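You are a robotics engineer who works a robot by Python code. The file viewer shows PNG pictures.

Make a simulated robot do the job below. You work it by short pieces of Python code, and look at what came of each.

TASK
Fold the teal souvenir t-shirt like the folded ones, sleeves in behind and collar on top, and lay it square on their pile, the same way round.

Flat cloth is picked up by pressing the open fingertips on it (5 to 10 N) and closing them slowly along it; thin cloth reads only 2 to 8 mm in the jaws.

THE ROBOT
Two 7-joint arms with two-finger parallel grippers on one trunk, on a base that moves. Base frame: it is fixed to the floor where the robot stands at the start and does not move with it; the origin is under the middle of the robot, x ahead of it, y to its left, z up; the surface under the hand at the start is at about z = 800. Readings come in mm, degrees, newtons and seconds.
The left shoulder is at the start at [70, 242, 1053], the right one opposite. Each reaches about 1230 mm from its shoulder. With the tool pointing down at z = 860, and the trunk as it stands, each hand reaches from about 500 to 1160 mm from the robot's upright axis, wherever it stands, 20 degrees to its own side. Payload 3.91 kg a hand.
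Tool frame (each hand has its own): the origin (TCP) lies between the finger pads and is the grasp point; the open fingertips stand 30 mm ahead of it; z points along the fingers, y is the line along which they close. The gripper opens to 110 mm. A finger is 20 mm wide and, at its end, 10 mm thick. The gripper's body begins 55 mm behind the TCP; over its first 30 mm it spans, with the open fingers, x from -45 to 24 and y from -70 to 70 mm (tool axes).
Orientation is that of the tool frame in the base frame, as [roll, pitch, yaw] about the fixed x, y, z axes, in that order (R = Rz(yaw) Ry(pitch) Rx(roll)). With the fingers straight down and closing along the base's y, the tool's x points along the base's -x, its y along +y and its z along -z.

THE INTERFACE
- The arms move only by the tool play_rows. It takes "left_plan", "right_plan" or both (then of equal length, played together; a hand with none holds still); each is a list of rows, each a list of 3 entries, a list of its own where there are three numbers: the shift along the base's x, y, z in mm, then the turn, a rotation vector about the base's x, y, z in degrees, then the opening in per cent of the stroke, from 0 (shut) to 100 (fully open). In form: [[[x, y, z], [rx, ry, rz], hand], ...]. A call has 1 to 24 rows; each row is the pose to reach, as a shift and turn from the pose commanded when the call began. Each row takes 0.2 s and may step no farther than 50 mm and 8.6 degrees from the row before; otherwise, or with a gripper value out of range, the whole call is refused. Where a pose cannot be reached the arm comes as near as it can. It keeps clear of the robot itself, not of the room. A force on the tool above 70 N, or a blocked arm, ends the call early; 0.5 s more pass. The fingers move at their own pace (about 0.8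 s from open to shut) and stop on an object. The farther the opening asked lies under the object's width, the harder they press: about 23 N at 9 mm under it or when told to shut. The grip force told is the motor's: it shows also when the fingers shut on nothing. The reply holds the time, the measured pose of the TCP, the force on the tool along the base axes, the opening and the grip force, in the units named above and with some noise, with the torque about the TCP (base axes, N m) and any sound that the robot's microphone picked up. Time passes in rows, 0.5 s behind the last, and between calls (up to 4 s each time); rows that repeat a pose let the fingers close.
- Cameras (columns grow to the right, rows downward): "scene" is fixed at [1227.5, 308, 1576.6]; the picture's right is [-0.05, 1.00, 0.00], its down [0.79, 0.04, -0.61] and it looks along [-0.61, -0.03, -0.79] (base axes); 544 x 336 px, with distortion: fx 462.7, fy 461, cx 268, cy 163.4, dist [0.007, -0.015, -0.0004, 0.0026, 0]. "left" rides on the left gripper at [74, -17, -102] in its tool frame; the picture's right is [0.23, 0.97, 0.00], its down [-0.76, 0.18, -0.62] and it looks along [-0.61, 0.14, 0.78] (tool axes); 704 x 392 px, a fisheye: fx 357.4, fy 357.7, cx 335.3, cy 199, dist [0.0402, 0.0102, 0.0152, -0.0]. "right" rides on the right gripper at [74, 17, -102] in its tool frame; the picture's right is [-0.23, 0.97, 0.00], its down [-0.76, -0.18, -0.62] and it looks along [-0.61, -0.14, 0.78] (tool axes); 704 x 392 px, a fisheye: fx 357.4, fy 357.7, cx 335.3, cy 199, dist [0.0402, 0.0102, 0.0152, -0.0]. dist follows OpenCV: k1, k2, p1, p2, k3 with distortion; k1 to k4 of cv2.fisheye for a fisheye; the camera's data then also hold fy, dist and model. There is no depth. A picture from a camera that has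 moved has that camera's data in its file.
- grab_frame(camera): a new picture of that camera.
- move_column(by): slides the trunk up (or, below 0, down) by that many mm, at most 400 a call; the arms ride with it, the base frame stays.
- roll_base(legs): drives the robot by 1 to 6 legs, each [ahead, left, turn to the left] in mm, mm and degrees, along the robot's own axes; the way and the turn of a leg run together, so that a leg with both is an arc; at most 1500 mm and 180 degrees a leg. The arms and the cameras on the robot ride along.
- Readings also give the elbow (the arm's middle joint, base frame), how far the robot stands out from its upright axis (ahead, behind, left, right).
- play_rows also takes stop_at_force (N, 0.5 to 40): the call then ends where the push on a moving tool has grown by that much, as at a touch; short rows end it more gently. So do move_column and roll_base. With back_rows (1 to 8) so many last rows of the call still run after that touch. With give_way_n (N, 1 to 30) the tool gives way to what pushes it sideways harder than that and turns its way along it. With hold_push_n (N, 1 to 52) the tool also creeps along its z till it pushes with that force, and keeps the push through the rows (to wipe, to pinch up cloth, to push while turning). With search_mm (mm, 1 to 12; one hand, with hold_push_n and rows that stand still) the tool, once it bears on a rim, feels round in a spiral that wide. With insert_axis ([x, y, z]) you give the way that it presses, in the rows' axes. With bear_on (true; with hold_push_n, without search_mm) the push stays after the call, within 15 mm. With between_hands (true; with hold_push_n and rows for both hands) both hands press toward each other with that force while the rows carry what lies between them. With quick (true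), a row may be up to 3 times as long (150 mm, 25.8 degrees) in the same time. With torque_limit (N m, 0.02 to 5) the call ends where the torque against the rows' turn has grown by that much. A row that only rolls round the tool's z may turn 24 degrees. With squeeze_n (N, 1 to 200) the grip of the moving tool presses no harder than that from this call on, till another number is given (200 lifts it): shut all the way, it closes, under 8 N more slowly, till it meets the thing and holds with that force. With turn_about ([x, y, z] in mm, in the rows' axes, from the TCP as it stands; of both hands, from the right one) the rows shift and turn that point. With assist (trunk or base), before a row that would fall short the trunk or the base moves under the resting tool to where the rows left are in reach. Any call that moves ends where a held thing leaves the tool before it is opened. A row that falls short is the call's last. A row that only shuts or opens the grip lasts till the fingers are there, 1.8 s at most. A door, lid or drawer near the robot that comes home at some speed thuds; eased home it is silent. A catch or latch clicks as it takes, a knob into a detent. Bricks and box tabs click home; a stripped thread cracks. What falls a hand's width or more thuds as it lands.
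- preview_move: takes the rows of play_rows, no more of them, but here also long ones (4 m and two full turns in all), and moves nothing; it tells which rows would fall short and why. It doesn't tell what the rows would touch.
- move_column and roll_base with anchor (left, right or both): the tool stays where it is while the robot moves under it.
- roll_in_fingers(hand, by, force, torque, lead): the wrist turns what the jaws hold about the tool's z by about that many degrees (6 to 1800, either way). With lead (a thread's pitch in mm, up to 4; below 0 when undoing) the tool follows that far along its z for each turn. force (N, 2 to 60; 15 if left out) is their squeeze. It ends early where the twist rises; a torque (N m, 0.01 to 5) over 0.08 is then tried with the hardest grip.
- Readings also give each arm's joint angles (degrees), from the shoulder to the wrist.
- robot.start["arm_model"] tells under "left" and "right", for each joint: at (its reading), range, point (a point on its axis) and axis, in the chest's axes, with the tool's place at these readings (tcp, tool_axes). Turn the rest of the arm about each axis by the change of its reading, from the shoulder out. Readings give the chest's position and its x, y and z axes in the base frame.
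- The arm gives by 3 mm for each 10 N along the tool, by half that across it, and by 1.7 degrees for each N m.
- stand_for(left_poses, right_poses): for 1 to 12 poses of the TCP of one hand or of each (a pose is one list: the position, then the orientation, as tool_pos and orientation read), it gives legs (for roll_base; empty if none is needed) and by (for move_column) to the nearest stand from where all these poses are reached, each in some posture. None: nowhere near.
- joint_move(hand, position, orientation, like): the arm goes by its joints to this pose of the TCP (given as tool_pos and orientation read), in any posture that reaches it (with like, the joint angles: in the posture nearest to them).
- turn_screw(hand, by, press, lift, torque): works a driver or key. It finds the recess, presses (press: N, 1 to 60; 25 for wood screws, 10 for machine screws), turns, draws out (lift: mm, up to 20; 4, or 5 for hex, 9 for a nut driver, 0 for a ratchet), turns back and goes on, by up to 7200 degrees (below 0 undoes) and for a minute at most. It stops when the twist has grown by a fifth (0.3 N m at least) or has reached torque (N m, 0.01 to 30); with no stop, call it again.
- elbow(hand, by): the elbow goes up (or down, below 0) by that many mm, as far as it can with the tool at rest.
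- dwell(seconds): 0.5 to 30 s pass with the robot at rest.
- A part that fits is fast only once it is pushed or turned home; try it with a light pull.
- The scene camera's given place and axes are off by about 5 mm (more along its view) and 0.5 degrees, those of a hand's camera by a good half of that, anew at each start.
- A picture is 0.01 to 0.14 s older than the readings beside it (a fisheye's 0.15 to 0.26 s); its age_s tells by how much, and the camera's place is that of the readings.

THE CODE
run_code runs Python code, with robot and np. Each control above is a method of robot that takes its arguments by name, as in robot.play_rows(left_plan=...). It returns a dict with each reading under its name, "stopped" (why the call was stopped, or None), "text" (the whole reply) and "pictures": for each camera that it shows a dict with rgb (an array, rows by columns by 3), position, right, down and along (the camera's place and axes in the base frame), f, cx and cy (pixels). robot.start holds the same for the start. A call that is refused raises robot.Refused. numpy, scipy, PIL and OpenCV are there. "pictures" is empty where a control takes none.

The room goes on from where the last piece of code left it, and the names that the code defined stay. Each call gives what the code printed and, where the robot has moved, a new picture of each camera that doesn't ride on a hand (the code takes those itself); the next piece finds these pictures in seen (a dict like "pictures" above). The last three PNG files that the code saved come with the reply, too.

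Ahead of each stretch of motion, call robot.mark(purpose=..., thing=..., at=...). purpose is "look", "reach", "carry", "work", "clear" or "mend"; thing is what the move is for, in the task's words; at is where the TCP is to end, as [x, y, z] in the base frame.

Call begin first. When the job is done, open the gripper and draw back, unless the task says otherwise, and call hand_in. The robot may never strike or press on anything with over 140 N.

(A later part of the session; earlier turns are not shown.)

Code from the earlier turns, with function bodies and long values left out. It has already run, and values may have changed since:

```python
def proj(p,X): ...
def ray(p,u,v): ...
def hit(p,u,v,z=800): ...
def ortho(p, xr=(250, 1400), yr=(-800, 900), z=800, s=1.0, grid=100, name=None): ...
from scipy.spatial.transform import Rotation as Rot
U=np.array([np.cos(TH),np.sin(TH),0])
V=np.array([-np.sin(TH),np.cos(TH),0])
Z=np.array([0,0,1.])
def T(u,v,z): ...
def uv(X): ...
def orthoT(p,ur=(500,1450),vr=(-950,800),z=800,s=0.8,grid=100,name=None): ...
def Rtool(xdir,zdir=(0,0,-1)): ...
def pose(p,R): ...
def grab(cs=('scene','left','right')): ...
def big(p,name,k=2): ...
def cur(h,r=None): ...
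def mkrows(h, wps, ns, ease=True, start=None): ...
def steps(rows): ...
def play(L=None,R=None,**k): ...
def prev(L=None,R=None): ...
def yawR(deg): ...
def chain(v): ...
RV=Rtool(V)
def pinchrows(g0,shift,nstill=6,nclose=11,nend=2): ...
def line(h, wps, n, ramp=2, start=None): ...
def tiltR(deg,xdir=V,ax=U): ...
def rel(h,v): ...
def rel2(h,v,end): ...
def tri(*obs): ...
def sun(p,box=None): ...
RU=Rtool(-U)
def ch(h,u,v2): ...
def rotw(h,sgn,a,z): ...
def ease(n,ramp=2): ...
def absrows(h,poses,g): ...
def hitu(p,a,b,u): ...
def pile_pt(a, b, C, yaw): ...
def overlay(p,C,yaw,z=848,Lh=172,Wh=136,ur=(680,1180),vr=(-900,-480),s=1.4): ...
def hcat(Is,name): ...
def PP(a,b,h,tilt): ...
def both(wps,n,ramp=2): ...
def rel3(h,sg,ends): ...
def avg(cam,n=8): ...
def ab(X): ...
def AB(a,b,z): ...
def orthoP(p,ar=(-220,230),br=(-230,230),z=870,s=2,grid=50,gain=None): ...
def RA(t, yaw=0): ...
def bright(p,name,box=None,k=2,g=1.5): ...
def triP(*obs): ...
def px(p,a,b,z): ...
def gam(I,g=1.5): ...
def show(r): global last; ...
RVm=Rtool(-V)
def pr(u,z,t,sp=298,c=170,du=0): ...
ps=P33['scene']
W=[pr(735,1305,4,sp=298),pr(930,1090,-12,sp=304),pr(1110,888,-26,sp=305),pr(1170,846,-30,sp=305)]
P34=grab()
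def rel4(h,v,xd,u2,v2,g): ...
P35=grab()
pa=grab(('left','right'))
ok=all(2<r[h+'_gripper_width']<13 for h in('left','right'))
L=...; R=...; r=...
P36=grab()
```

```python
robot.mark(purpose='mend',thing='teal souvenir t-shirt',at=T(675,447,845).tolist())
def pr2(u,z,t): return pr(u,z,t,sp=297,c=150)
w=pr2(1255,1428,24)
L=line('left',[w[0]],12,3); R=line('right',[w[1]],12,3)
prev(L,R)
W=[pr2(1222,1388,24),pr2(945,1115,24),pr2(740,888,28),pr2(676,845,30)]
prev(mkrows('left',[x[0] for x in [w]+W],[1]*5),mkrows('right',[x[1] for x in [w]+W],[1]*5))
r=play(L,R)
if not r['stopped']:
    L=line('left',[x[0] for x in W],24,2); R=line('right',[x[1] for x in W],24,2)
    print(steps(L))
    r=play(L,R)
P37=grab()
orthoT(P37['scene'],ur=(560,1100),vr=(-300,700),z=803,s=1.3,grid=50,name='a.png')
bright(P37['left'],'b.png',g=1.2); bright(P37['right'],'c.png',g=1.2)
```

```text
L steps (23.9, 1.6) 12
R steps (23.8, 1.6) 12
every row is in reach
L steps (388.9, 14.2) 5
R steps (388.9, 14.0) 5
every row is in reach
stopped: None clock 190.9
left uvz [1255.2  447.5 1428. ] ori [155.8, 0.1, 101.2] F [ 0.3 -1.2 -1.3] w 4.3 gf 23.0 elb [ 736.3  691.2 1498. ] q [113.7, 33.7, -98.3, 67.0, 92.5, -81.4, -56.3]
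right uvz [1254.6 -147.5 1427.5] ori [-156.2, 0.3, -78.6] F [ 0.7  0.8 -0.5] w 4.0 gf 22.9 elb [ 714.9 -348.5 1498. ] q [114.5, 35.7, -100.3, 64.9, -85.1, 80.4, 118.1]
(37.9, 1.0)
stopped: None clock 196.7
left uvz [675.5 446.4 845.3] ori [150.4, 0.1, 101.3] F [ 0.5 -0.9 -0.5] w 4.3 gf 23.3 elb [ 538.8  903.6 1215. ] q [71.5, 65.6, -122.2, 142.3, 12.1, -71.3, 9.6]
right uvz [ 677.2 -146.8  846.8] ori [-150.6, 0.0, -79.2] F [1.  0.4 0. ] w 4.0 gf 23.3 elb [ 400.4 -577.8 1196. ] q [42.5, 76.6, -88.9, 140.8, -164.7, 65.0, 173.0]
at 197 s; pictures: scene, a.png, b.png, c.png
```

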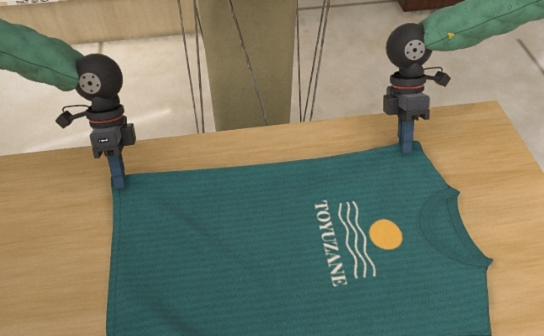

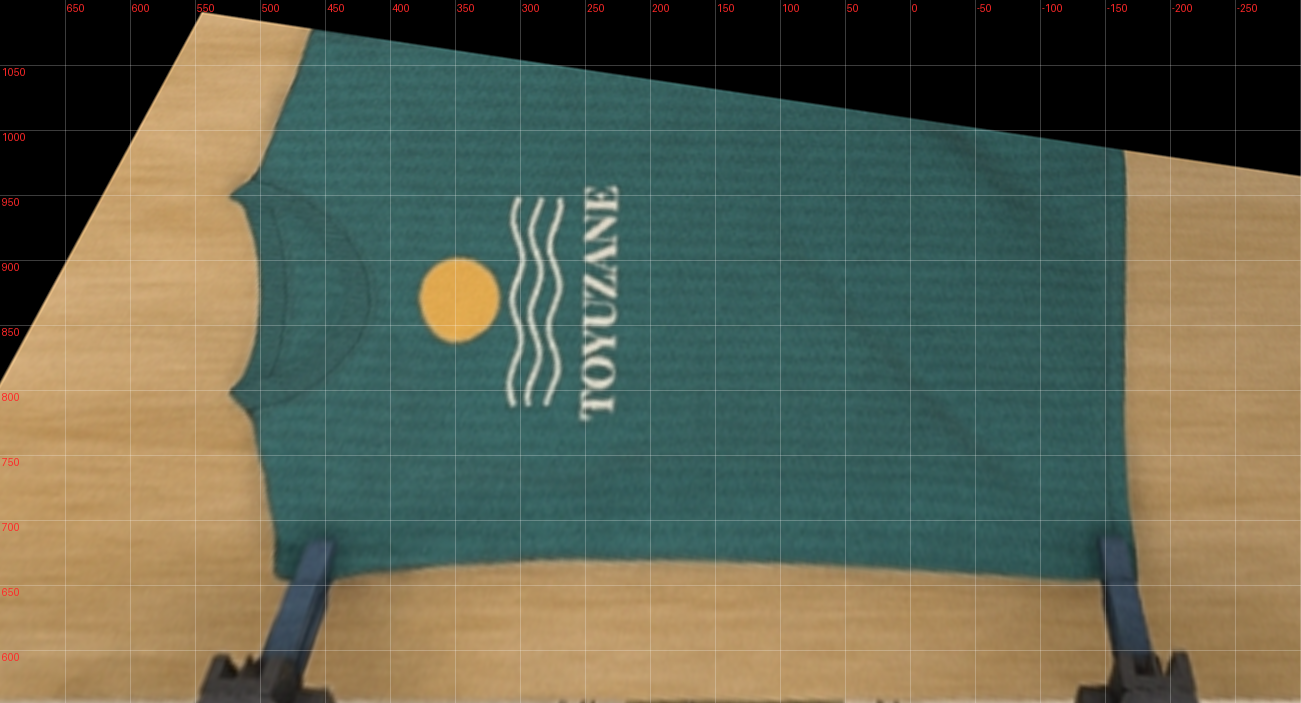

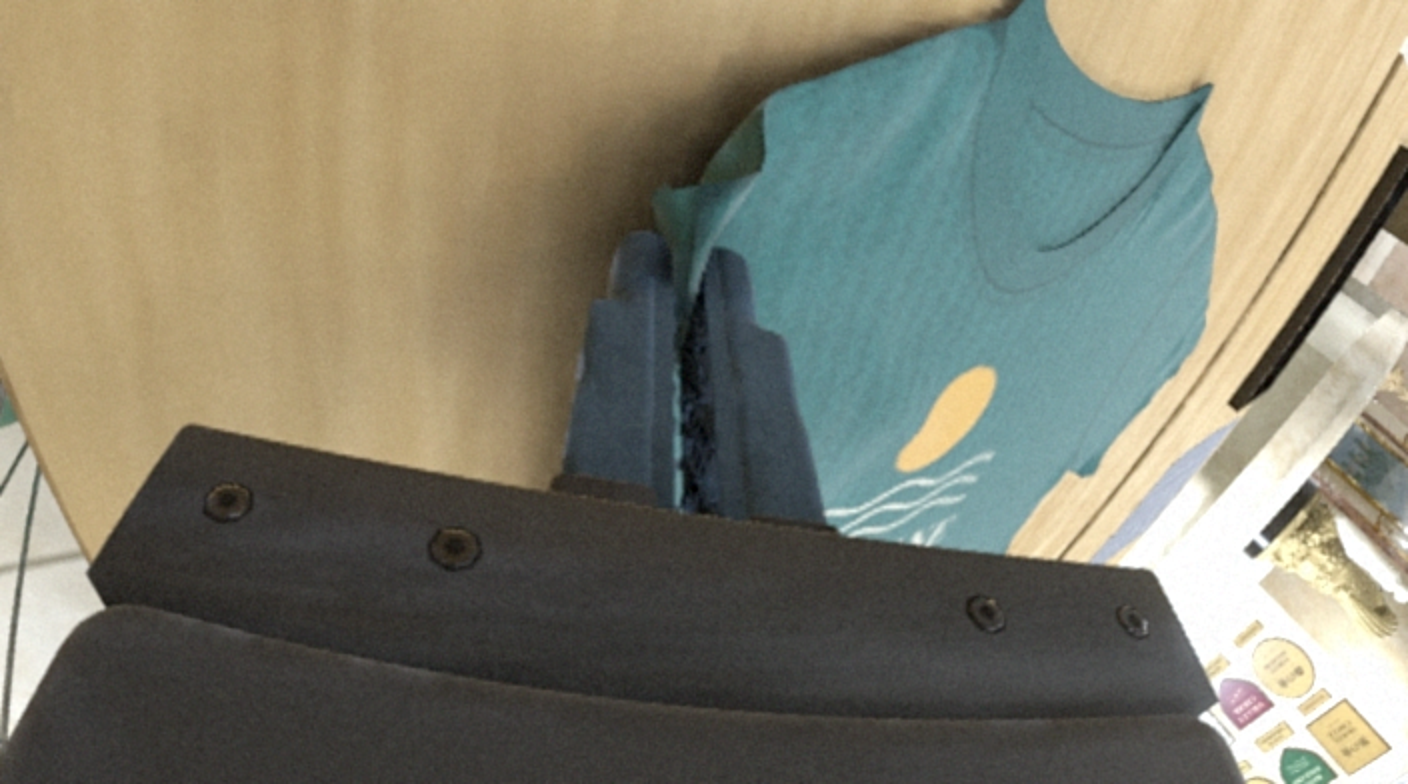

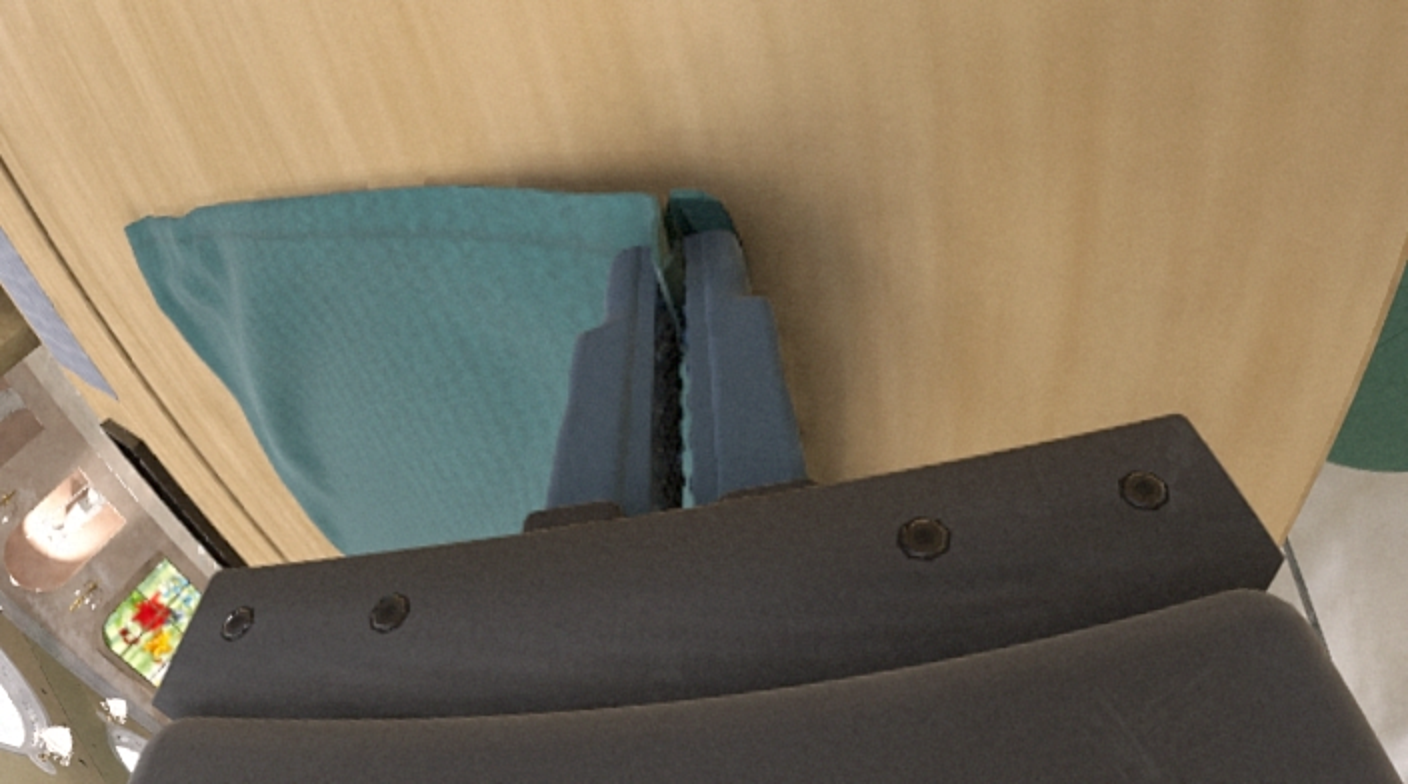

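```python
RUp=Rtool(U)
def yz(deg,R): return Rot.from_rotvec(np.radians(deg)*Z)*R
p0,R0=cur('left')
L=mkrows('left',[(p0,R0,22),(T(664,446,858),tiltR(22,V),28),(T(655,446,900),tiltR(9,V),40),(T(690,400,965),yz(35,RV),56),(T(700,340,990),yz(60,RV),56)],[3,2,2,5,4])
p0,R0=cur('right')
R=mkrows('right',[(p0,R0,22),(T(666,-147,859),yz(2,tiltR(22,-V)),28),(T(660,-147,900),yz(8,tiltR(11,-V)),40),(T(820,-60,985),yz(38,RVm),56),(T(960,50,990),yz(64,RVm),56)],[3,2,2,5,4])
prev(L,R)
```

```text
L steps (23.0, 7.2) 16
R steps (50.7, 6.5) 16
left hand would fall short: row 8 (row 8: joint 4 at its end (1 is at the shoulder); short by 18.0 mm and 7.0 degrees; another posture of the arm reaches the last pose; with assist the robot looks for a place from which the rows are in reach)
at 197 s; pictures: scene
```

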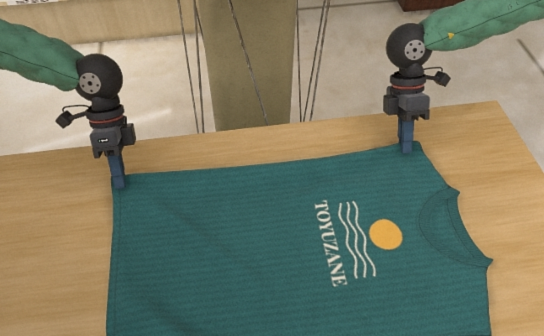

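```python
robot.mark(purpose='mend',thing='teal souvenir t-shirt',at=T(1085,169,833).tolist())
p0,R0=cur('left')
L=mkrows('left',[(p0,R0,22),(T(666,446,858),tiltR(18,V),28),(T(668,446,898),tiltR(3,V),40),(T(715,430,960),yz(30,RV),56),(T(745,400,1000),yz(55,RV),56)],[3,2,2,5,5])
p0,R0=cur('right')
R=mkrows('right',[(p0,R0,22),(T(666,-147,859),yz(2,tiltR(19,-V)),28),(T(668,-147,898),yz(8,tiltR(6,-V)),40),(T(820,-60,985),yz(40,RVm),56),(T(1000,70,1010),yz(72,RVm),56)],[3,2,2,5,5])
prev(L,R)
t=robot.preview_move(left_plan=L,right_plan=R)['text']
if 'every row' in t:
    r=play(L,R)
    P38=grab()
    orthoT(P38['scene'],ur=(560,1100),vr=(-300,700),z=803,s=1.3,grid=50,name='a.png')
    orthoT(P38['right'],ur=(560,1300),vr=(-300,700),z=803,s=1.3,grid=50,name='b.png')
    orthoT(P38['left'],ur=(560,1300),vr=(-300,700),z=803,s=1.3,grid=50,name='c.png')
```

```text
L steps (21.6, 7.5) 17
R steps (48.9, 7.2) 17
every row is in reach
stopped: None clock 206.8
left uvz [745.9 401.5 998.6] ori [179.7, -0.1, 156.0] F [ 0.3 -0.3 -0.6] w 61.4 gf 0.1 elb [ 608.1  872.5 1298. ] q [88.9, 59.7, -106.0, 137.2, 76.3, -79.2, 44.3]
right uvz [ 999.4   70.7 1007.5] ori [-179.2, -0.1, -6.4] F [ 0.1 -0.2  0. ] w 62.0 gf 0.1 elb [ 729.5 -362.6 1197. ] q [74.3, 37.4, -81.1, 102.4, -102.8, 90.7, 80.8]
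at 207 s; pictures: scene, a.png, b.png, c.png
```

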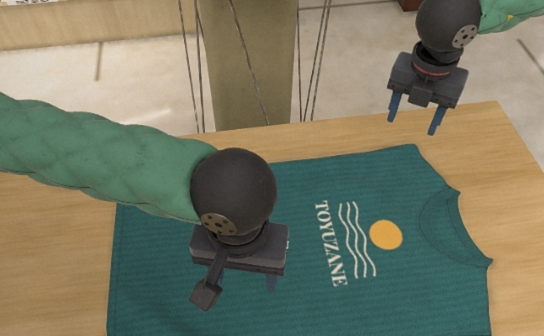

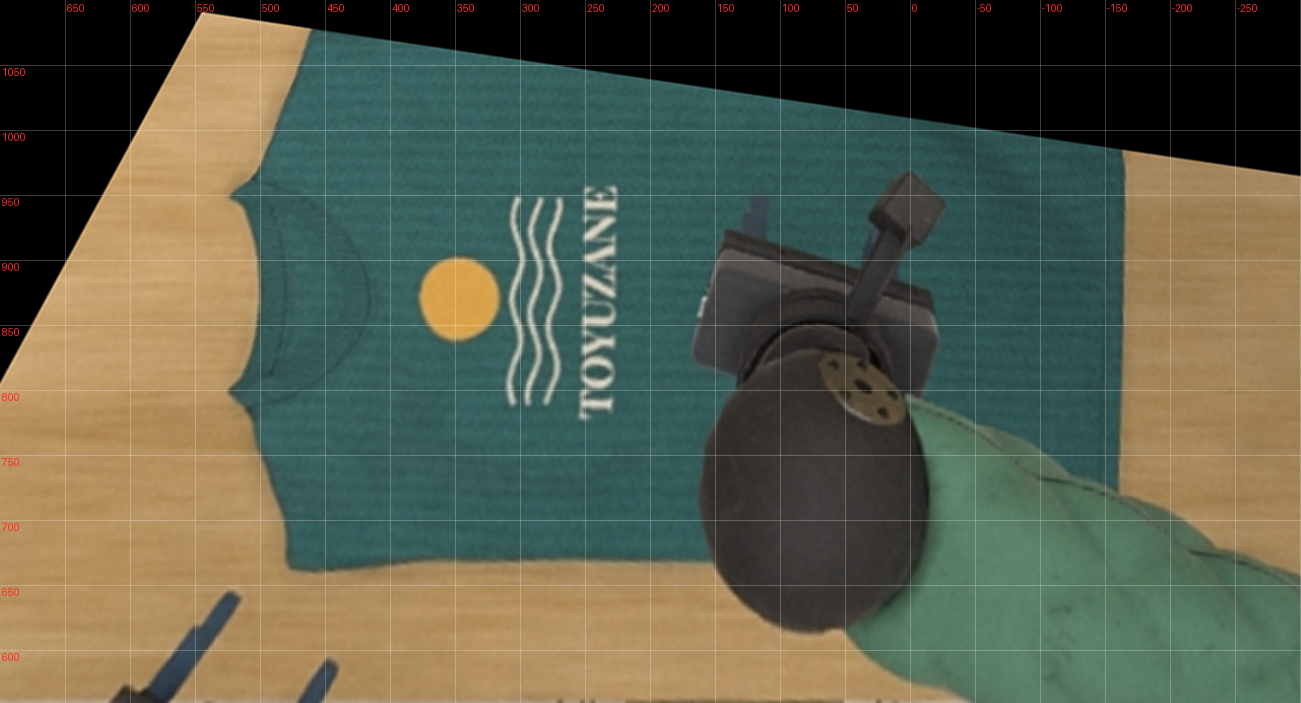

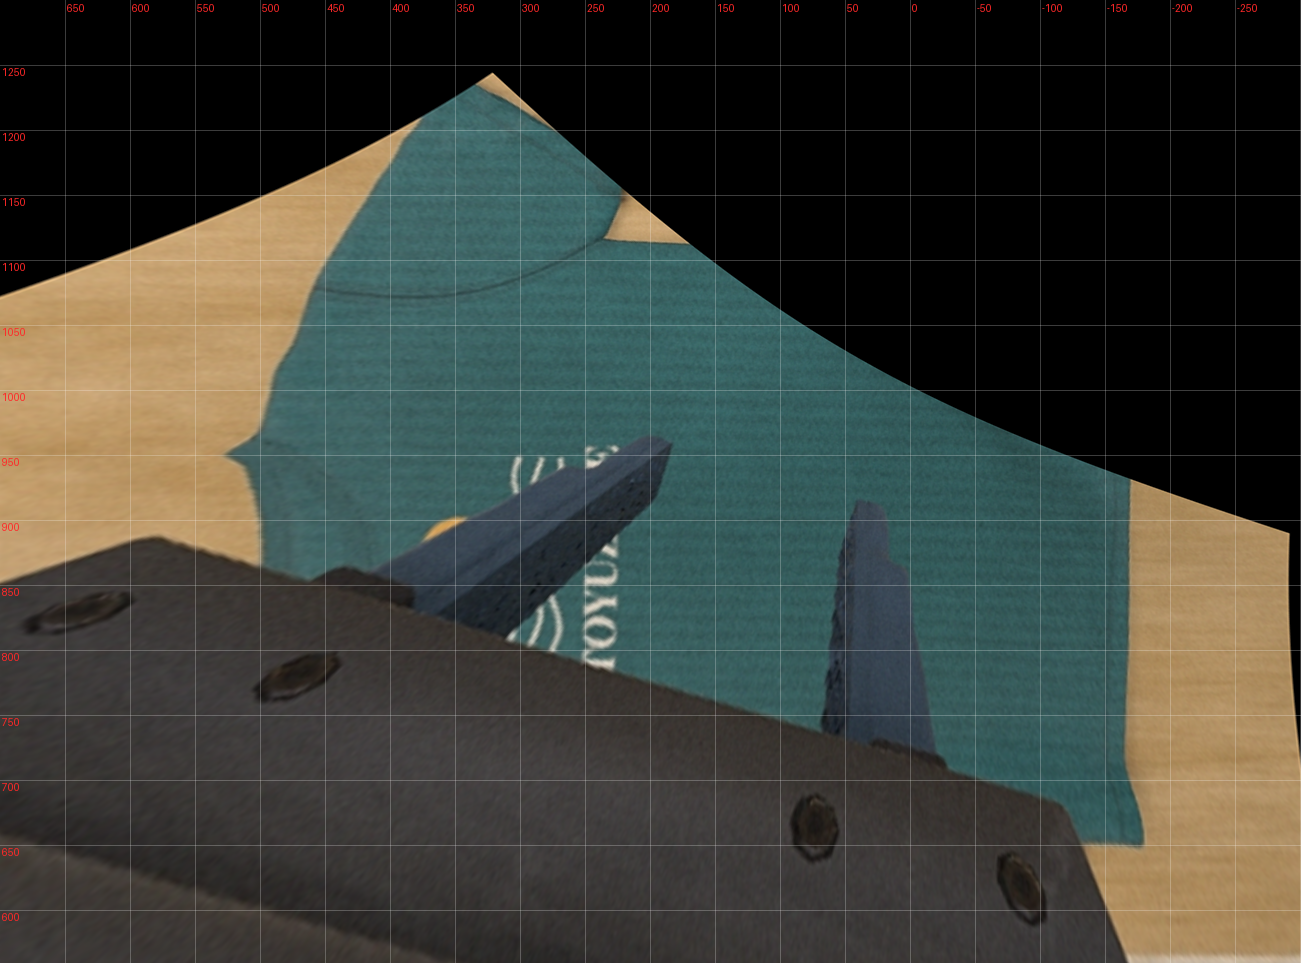

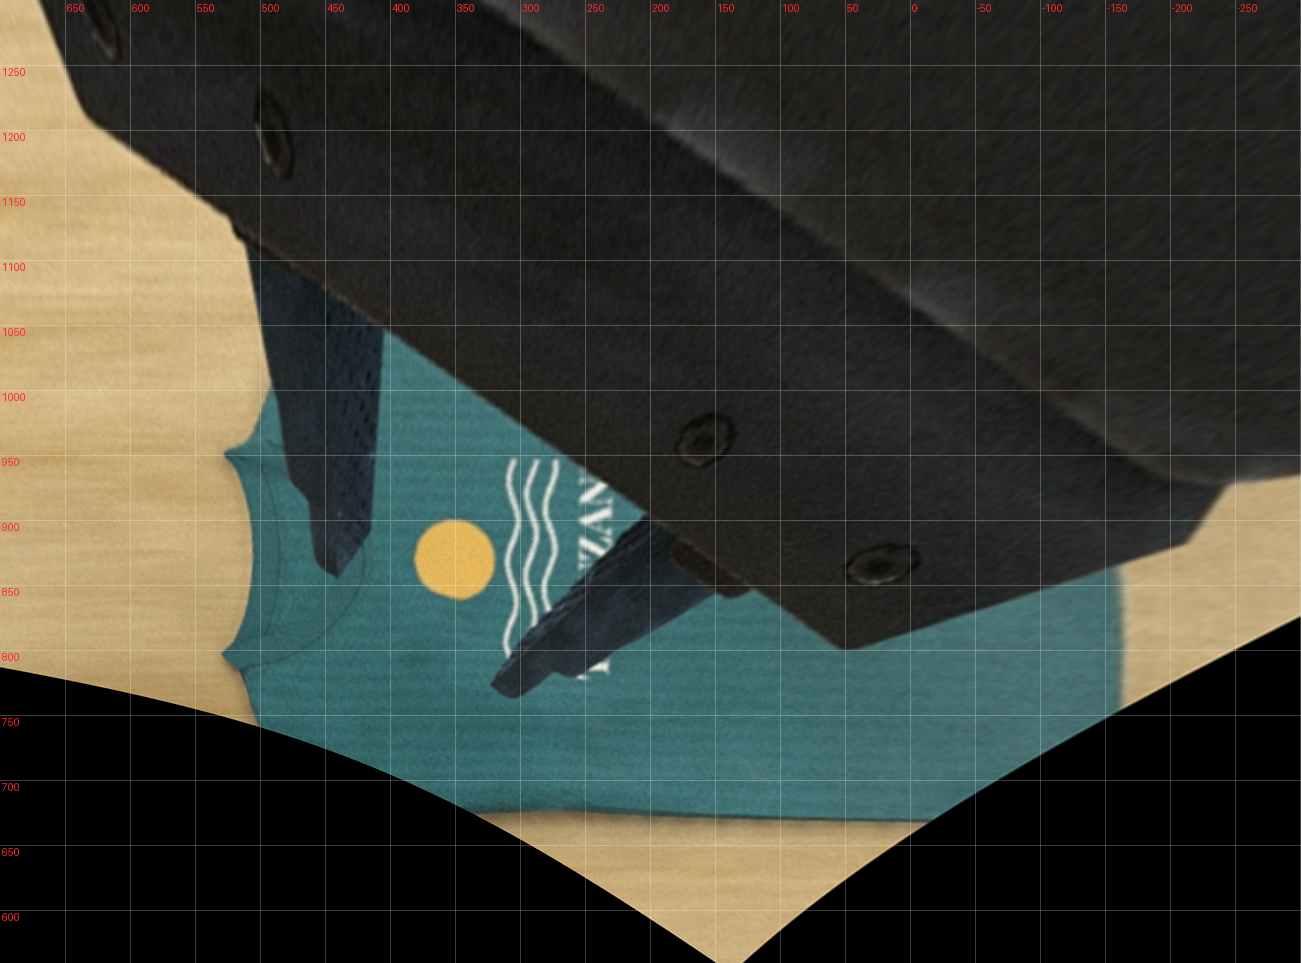

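```python
R=line('right',[(T(1078,160,900),yz(-3,RUp),56),(T(1087,169,843),RUp,56)],9,1)
prev(None,R)
r=play(None,R)
r=play(None,pinchrows(56,0*U,nstill=5,nclose=11,nend=3),hold_push_n=7)
pa=avg('right',2); bright(pa,'c.png',g=1.2)
if 2<r['right_gripper_width']<8:
    robot.mark(purpose='mend',thing='teal souvenir t-shirt',at=T(1220,169,975).tolist())
    R=line('right',[(T(1120,169,862),RUp,0),(T(1220,169,975),RUp,0)],12,2)
    prev(None,R); r=play(None,R)
P39=grab()
orthoT(P39['scene'],ur=(560,1100),vr=(-300,700),z=803,s=1.3,grid=50,name='a.png')
orthoT(P39['left'],ur=(560,1300),vr=(-300,700),z=803,s=1.3,grid=50,name='b.png')
```

```text
R steps (31.3, 2.5) 9
every row is in reach
stopped: None clock 209.7
left uvz [745.8 401.4 998.5] ori [179.7, -0.1, 156.0] F [ 0.4 -0.5 -0.6] w 61.4 gf 0.0 elb [ 609.   872.3 1298. ] q [89.0, 59.6, -106.0, 137.3, 76.4, -79.3, 44.5]
right uvz [1086.8  167.9  844.2] ori [179.8, 0.2, 11.1] F [ 0.2 -0.5 -0.1] w 62.0 gf 0.0 elb [ 779.  -225.6 1132. ] q [69.4, 21.3, -87.6, 77.7, -108.1, 80.9, 57.0]
stopped: None clock 220.5
left uvz [745.7 401.4 998.7] ori [179.7, -0.1, 156.0] F [ 0.4 -0.5 -0.4] w 61.4 gf 0.0 elb [ 610.   872.1 1298. ] q [89.0, 59.6, -106.0, 137.2, 76.4, -79.3, 44.4]
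right uvz [1086.5  168.4  833. ] ori [179.8, -0.1, 11.3] F [-0.4 -1.6  6.4] w 7.8 gf 7.7 elb [ 777.6 -222.3 1127. ] q [68.8, 21.0, -87.8, 77.0, -108.8, 80.1, 56.6]
R steps (19.7, 0.1) 12
every row is in reach
stopped: None clock 223.4
left uvz [745.9 401.4 998.6] ori [179.7, -0.1, 156.0] F [ 0.3 -0.2 -0.7] w 61.4 gf 0.2 elb [ 609.8  871.1 1298.1] q [89.0, 59.6, -106.0, 137.4, 76.4, -79.3, 44.6]
right uvz [1219.5  168.9  971.4] ori [-179.8, 0.1, 10.8] F [-0.4 -0.3 -0.8] w 5.9 gf 3.0 elb [ 819.7 -149.  1206. ] q [78.0, 12.9, -83.3, 57.1, -102.1, 86.3, 43.7]
at 224 s; pictures: scene, c.png, a.png, b.png
```

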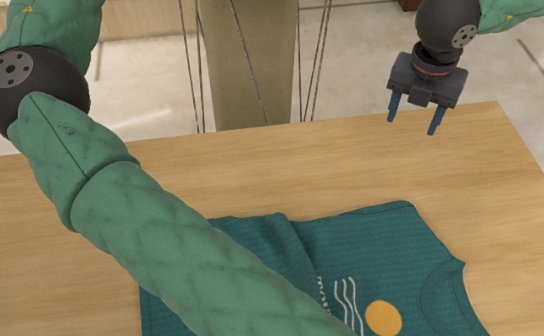

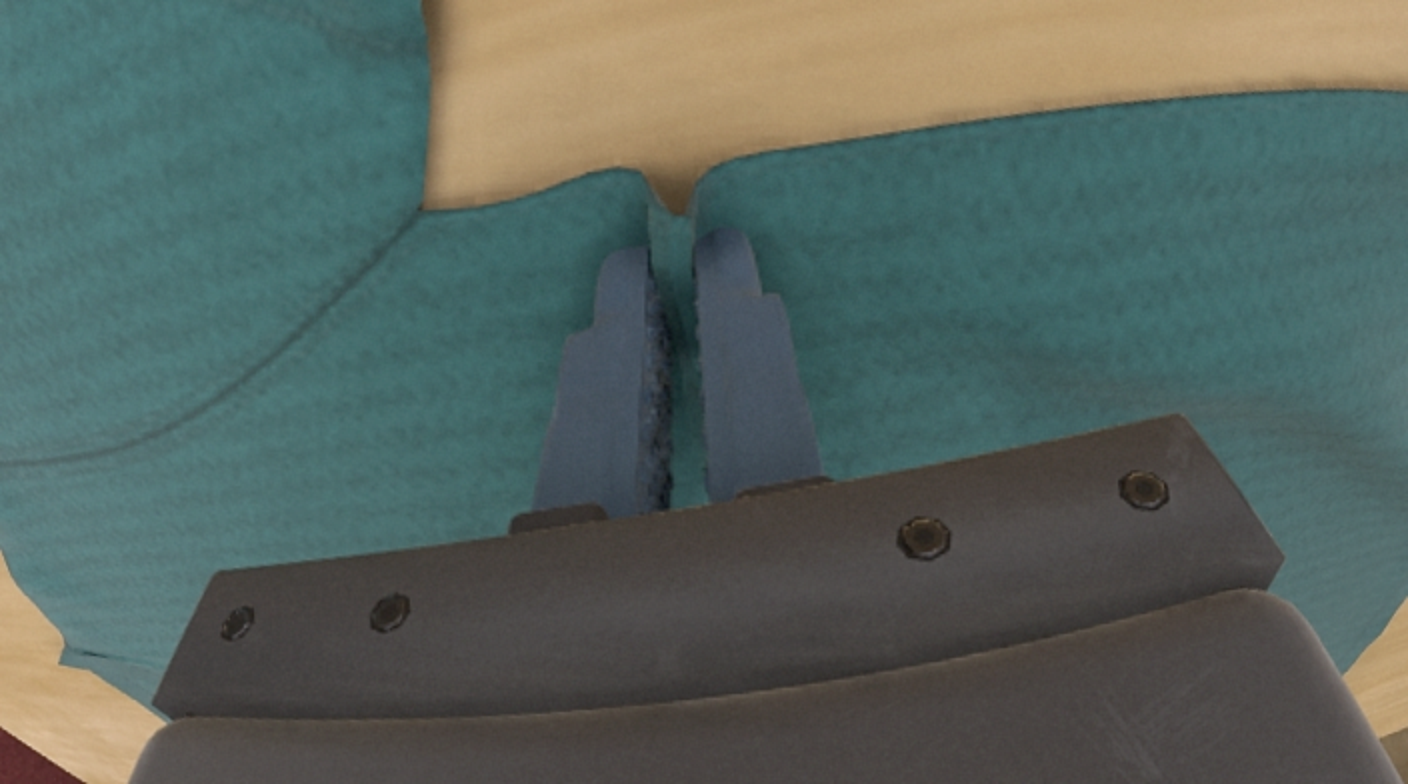

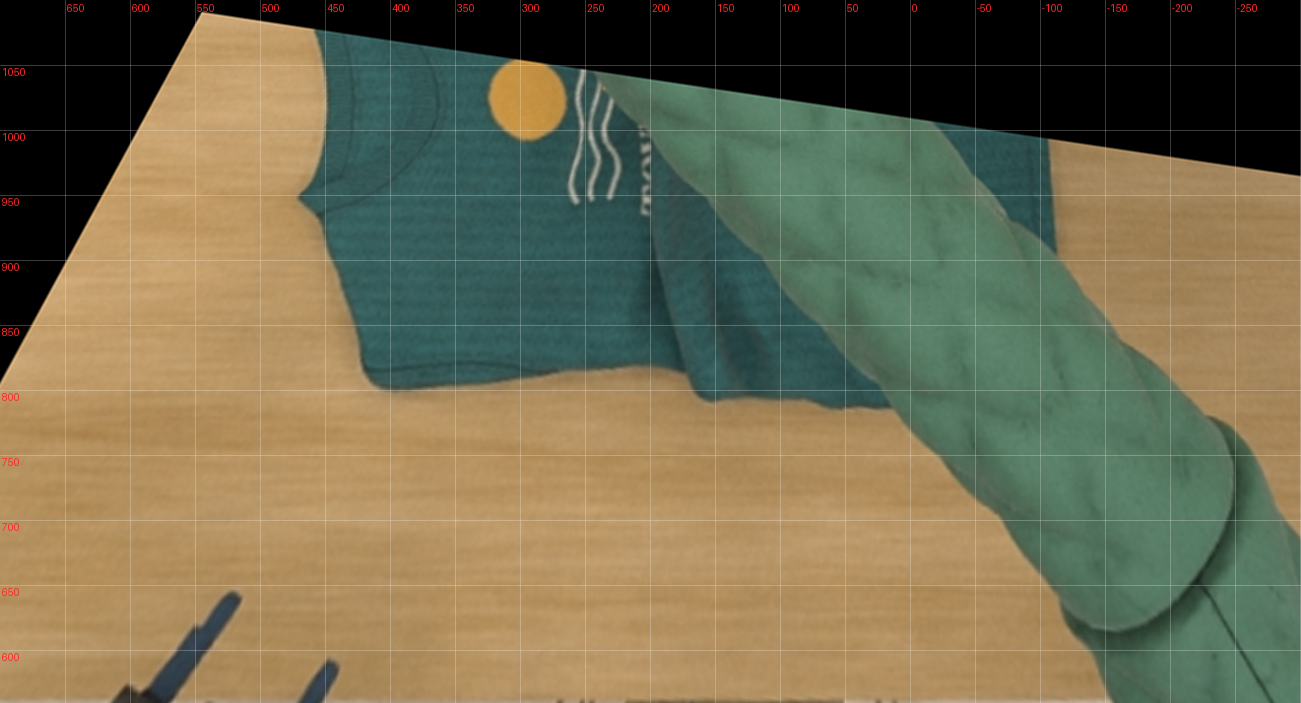

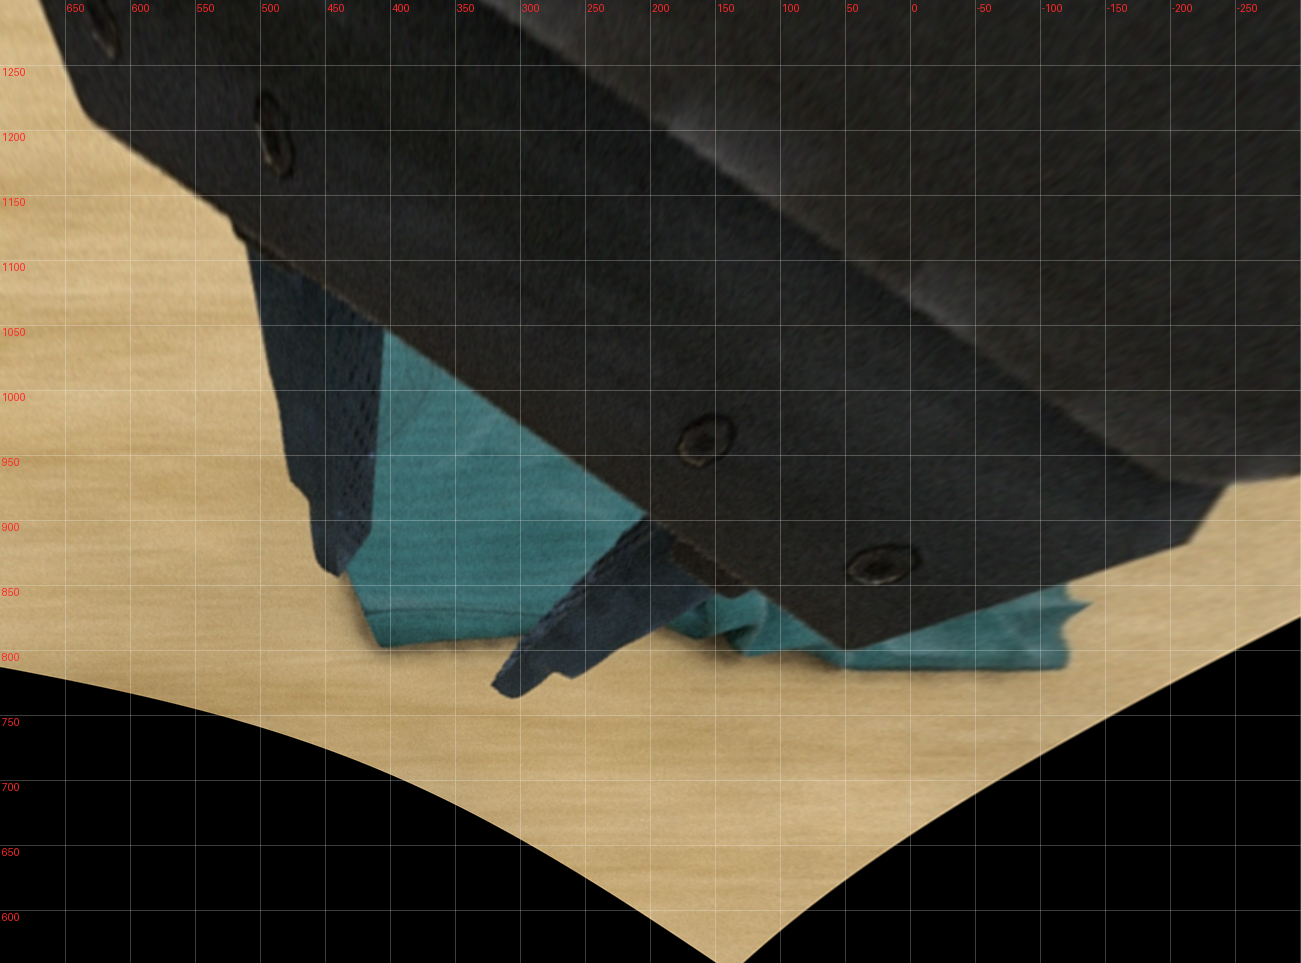

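```python
robot.mark(purpose='mend',thing='teal souvenir t-shirt',at=T(835,165,860).tolist())
L=line('left',[(T(790,165,950),yz(0,tiltR(10,-U,U)),70)],9,1)
prev(L)
r=play(L)
P40={c:avg(c,6) for c in('left','scene','right')}
bright(P40['left'],'a.png',g=1.4)
gam(orthoT(P40['left'],ur=(720,1000),vr=(-150,480),z=806,s=2.2,grid=50)).save('b.png')
bright(P39['scene'],'c.png',box=(190,180,400,336),k=6,g=1.6)
```

```text
L steps (30.7, 4.6) 9
every row is in reach
stopped: None clock 226.7
left uvz [789.2 164.7 951.2] ori [179.8, 9.8, -168.7] F [ 0.4 -0.2 -0.7] w 77.5 gf 0.2 elb [ 784.2  655.2 1226.9] q [80.6, 29.4, -101.6, 125.7, 63.3, -83.8, 100.2]
right uvz [1219.9  168.9  971.6] ori [-179.8, 0.0, 10.8] F [-0.3 -0.4 -0.7] w 5.9 gf 2.8 elb [ 819.9 -148.1 1207. ] q [78.1, 12.9, -83.4, 57.2, -102.2, 86.4, 43.9]
at 227 s; pictures: scene, a.png, b.png, c.png
```

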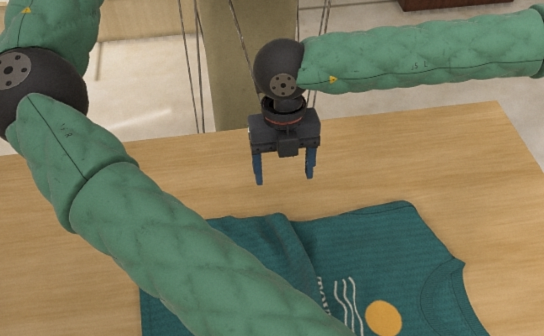

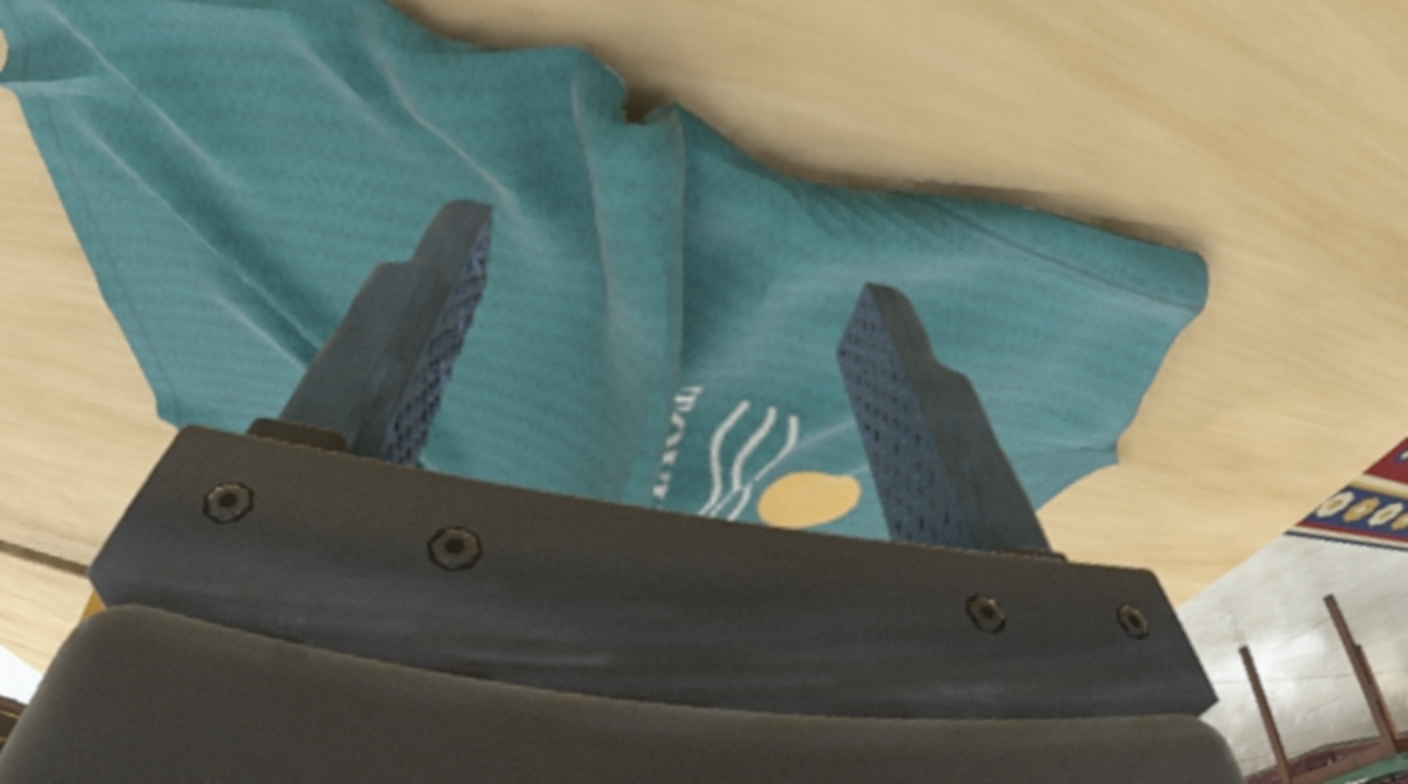

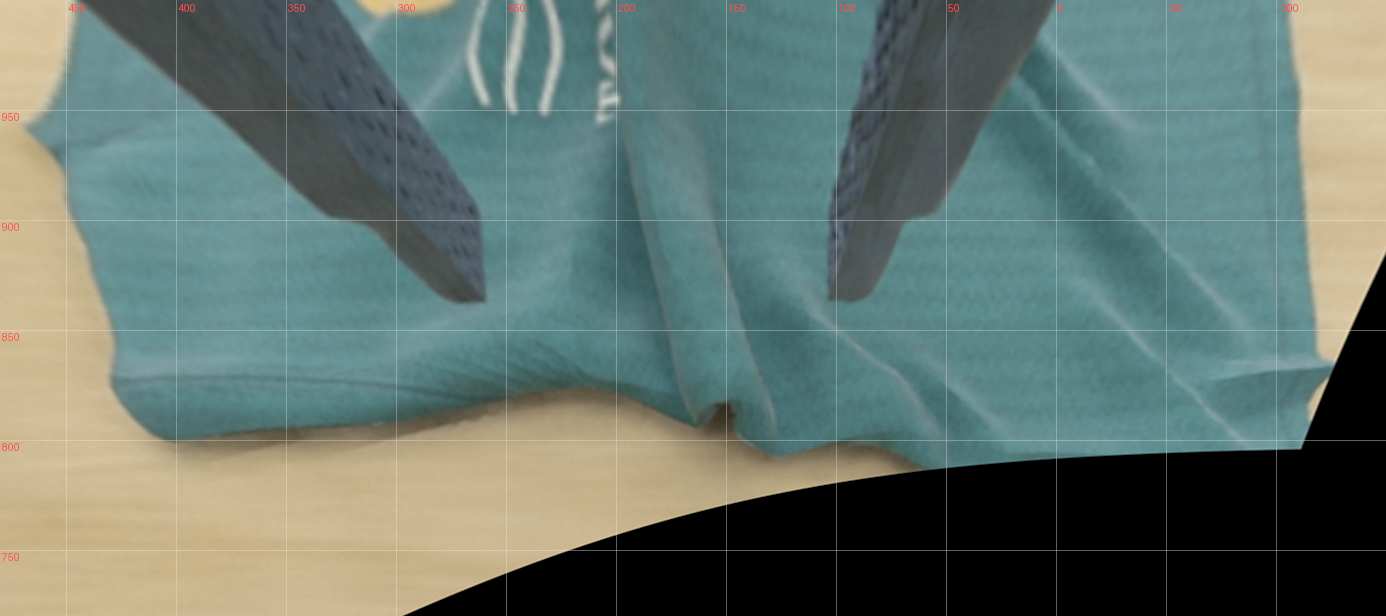

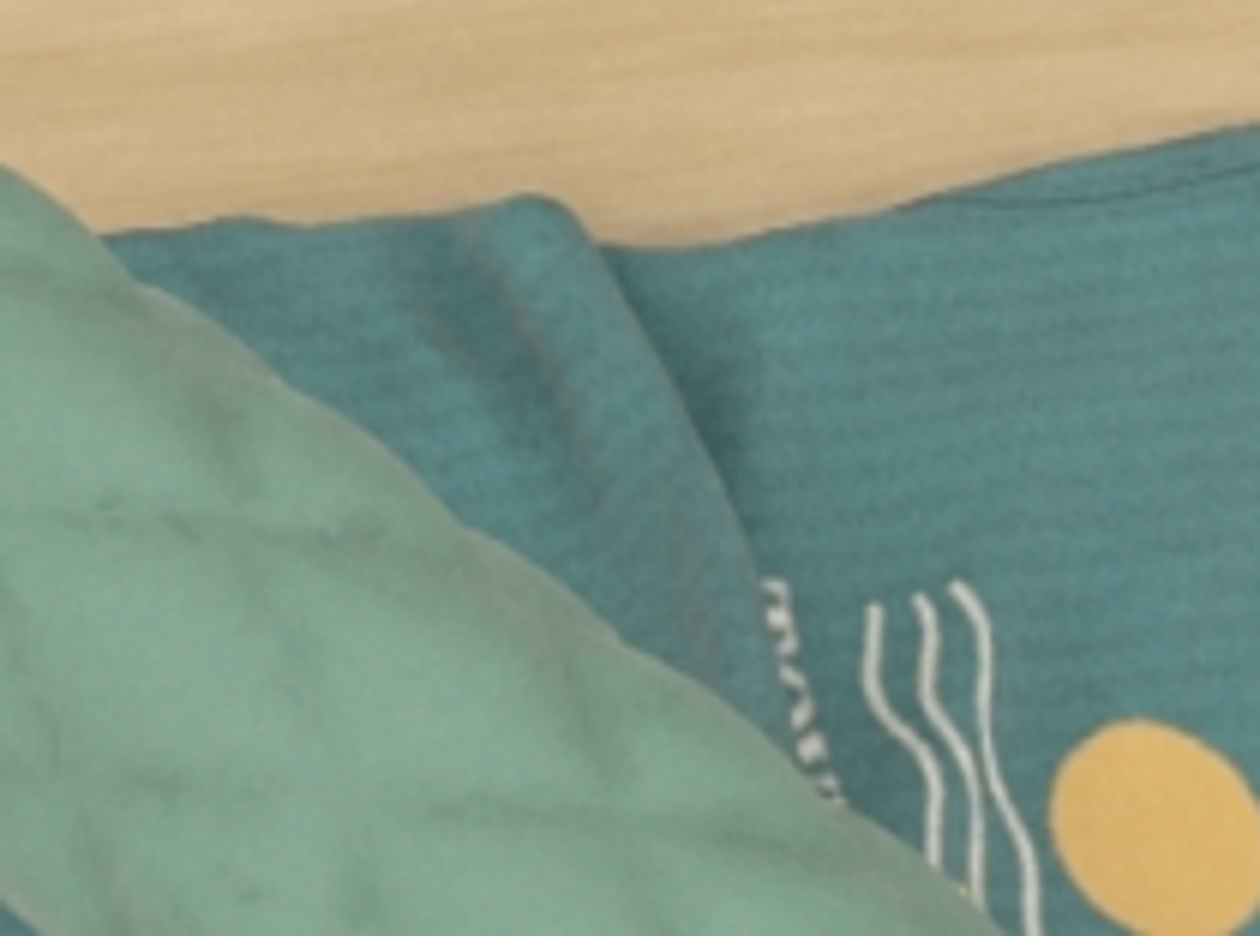

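```python
L=line('left',[(T(828,159,885),RU,52),(T(832,158,846),RU,52)],7,1)
prev(L); r=play(L)
rows=[[[0,0,0],[0,0,0],52]]*5+[[(-26*V*i/7).round(2).tolist(),[0,0,0],round(52+48*i/7,1)] for i in range(1,8)]
rows+=[rows[-1]]
r=play(rows,hold_push_n=3)
p0,_=cur('left')
L=line('left',[(p0+25*Z,RU,100),(T(820,150,895),RU,75)],4,1)
r=play(L)
P41={c:avg(c,4) for c in('left','scene')}
bright(P41['left'],'a.png',g=1.4)
gam(orthoT(P41['left'],ur=(720,1000),vr=(-150,480),z=806,s=2.2,grid=50)).save('b.png')
gam(orthoT(P41['scene'],ur=(720,1050),vr=(-220,500),z=804,s=1.9,grid=50)).save('c.png')
```

```text
L steps (20.5, 2.5) 7
every row is in reach
stopped: None clock 228.7
left uvz [831.4 157.4 845.6] ori [-179.8, 0.0, -168.9] F [ 0.6 -0.1 -0.6] w 56.4 gf 0.1 elb [ 779.1  639.9 1173. ] q [74.6, 27.5, -103.7, 112.1, 68.2, -76.3, 89.4]
right uvz [1219.9  168.7  971.7] ori [-179.8, 0.0, 10.8] F [-0.3 -0.4 -0.7] w 5.9 gf 3.4 elb [ 819.7 -149.  1207. ] q [78.1, 12.9, -83.3, 57.3, -102.2, 86.4, 43.9]
stopped: None clock 231.5
left uvz [831.5 131.7 834.9] ori [179.9, 0.0, -168.8] F [0.8 1.1 2.7] w 110.0 gf 0.1 elb [ 786.2  614.  1161. ] q [73.5, 24.6, -103.5, 109.8, 67.7, -76.8, 90.2]
right uvz [1220.   168.6  971.5] ori [-179.8, 0.0, 10.8] F [-0.3 -0.5 -0.8] w 5.9 gf 2.7 elb [ 819.9 -148.1 1207. ] q [78.1, 12.9, -83.3, 57.2, -102.2, 86.4, 43.9]
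stopped: None clock 232.7
left uvz [819.9 149.9 894.9] ori [-179.6, -0.1, -168.8] F [ 0.2 -0.5 -0.3] w 82.2 gf 0.1 elb [ 784.2  639.9 1192. ] q [76.8, 27.7, -101.3, 115.6, 71.0, -79.5, 91.5]
right uvz [1219.9  168.8  971.9] ori [-179.8, 0.0, 10.7] F [-0.2 -0.4 -0.8] w 5.9 gf 3.1 elb [ 819.7 -149.  1207. ] q [78.1, 12.9, -83.3, 57.3, -102.1, 86.4, 43.9]
at 233 s; pictures: scene, a.png, b.png, c.png
```

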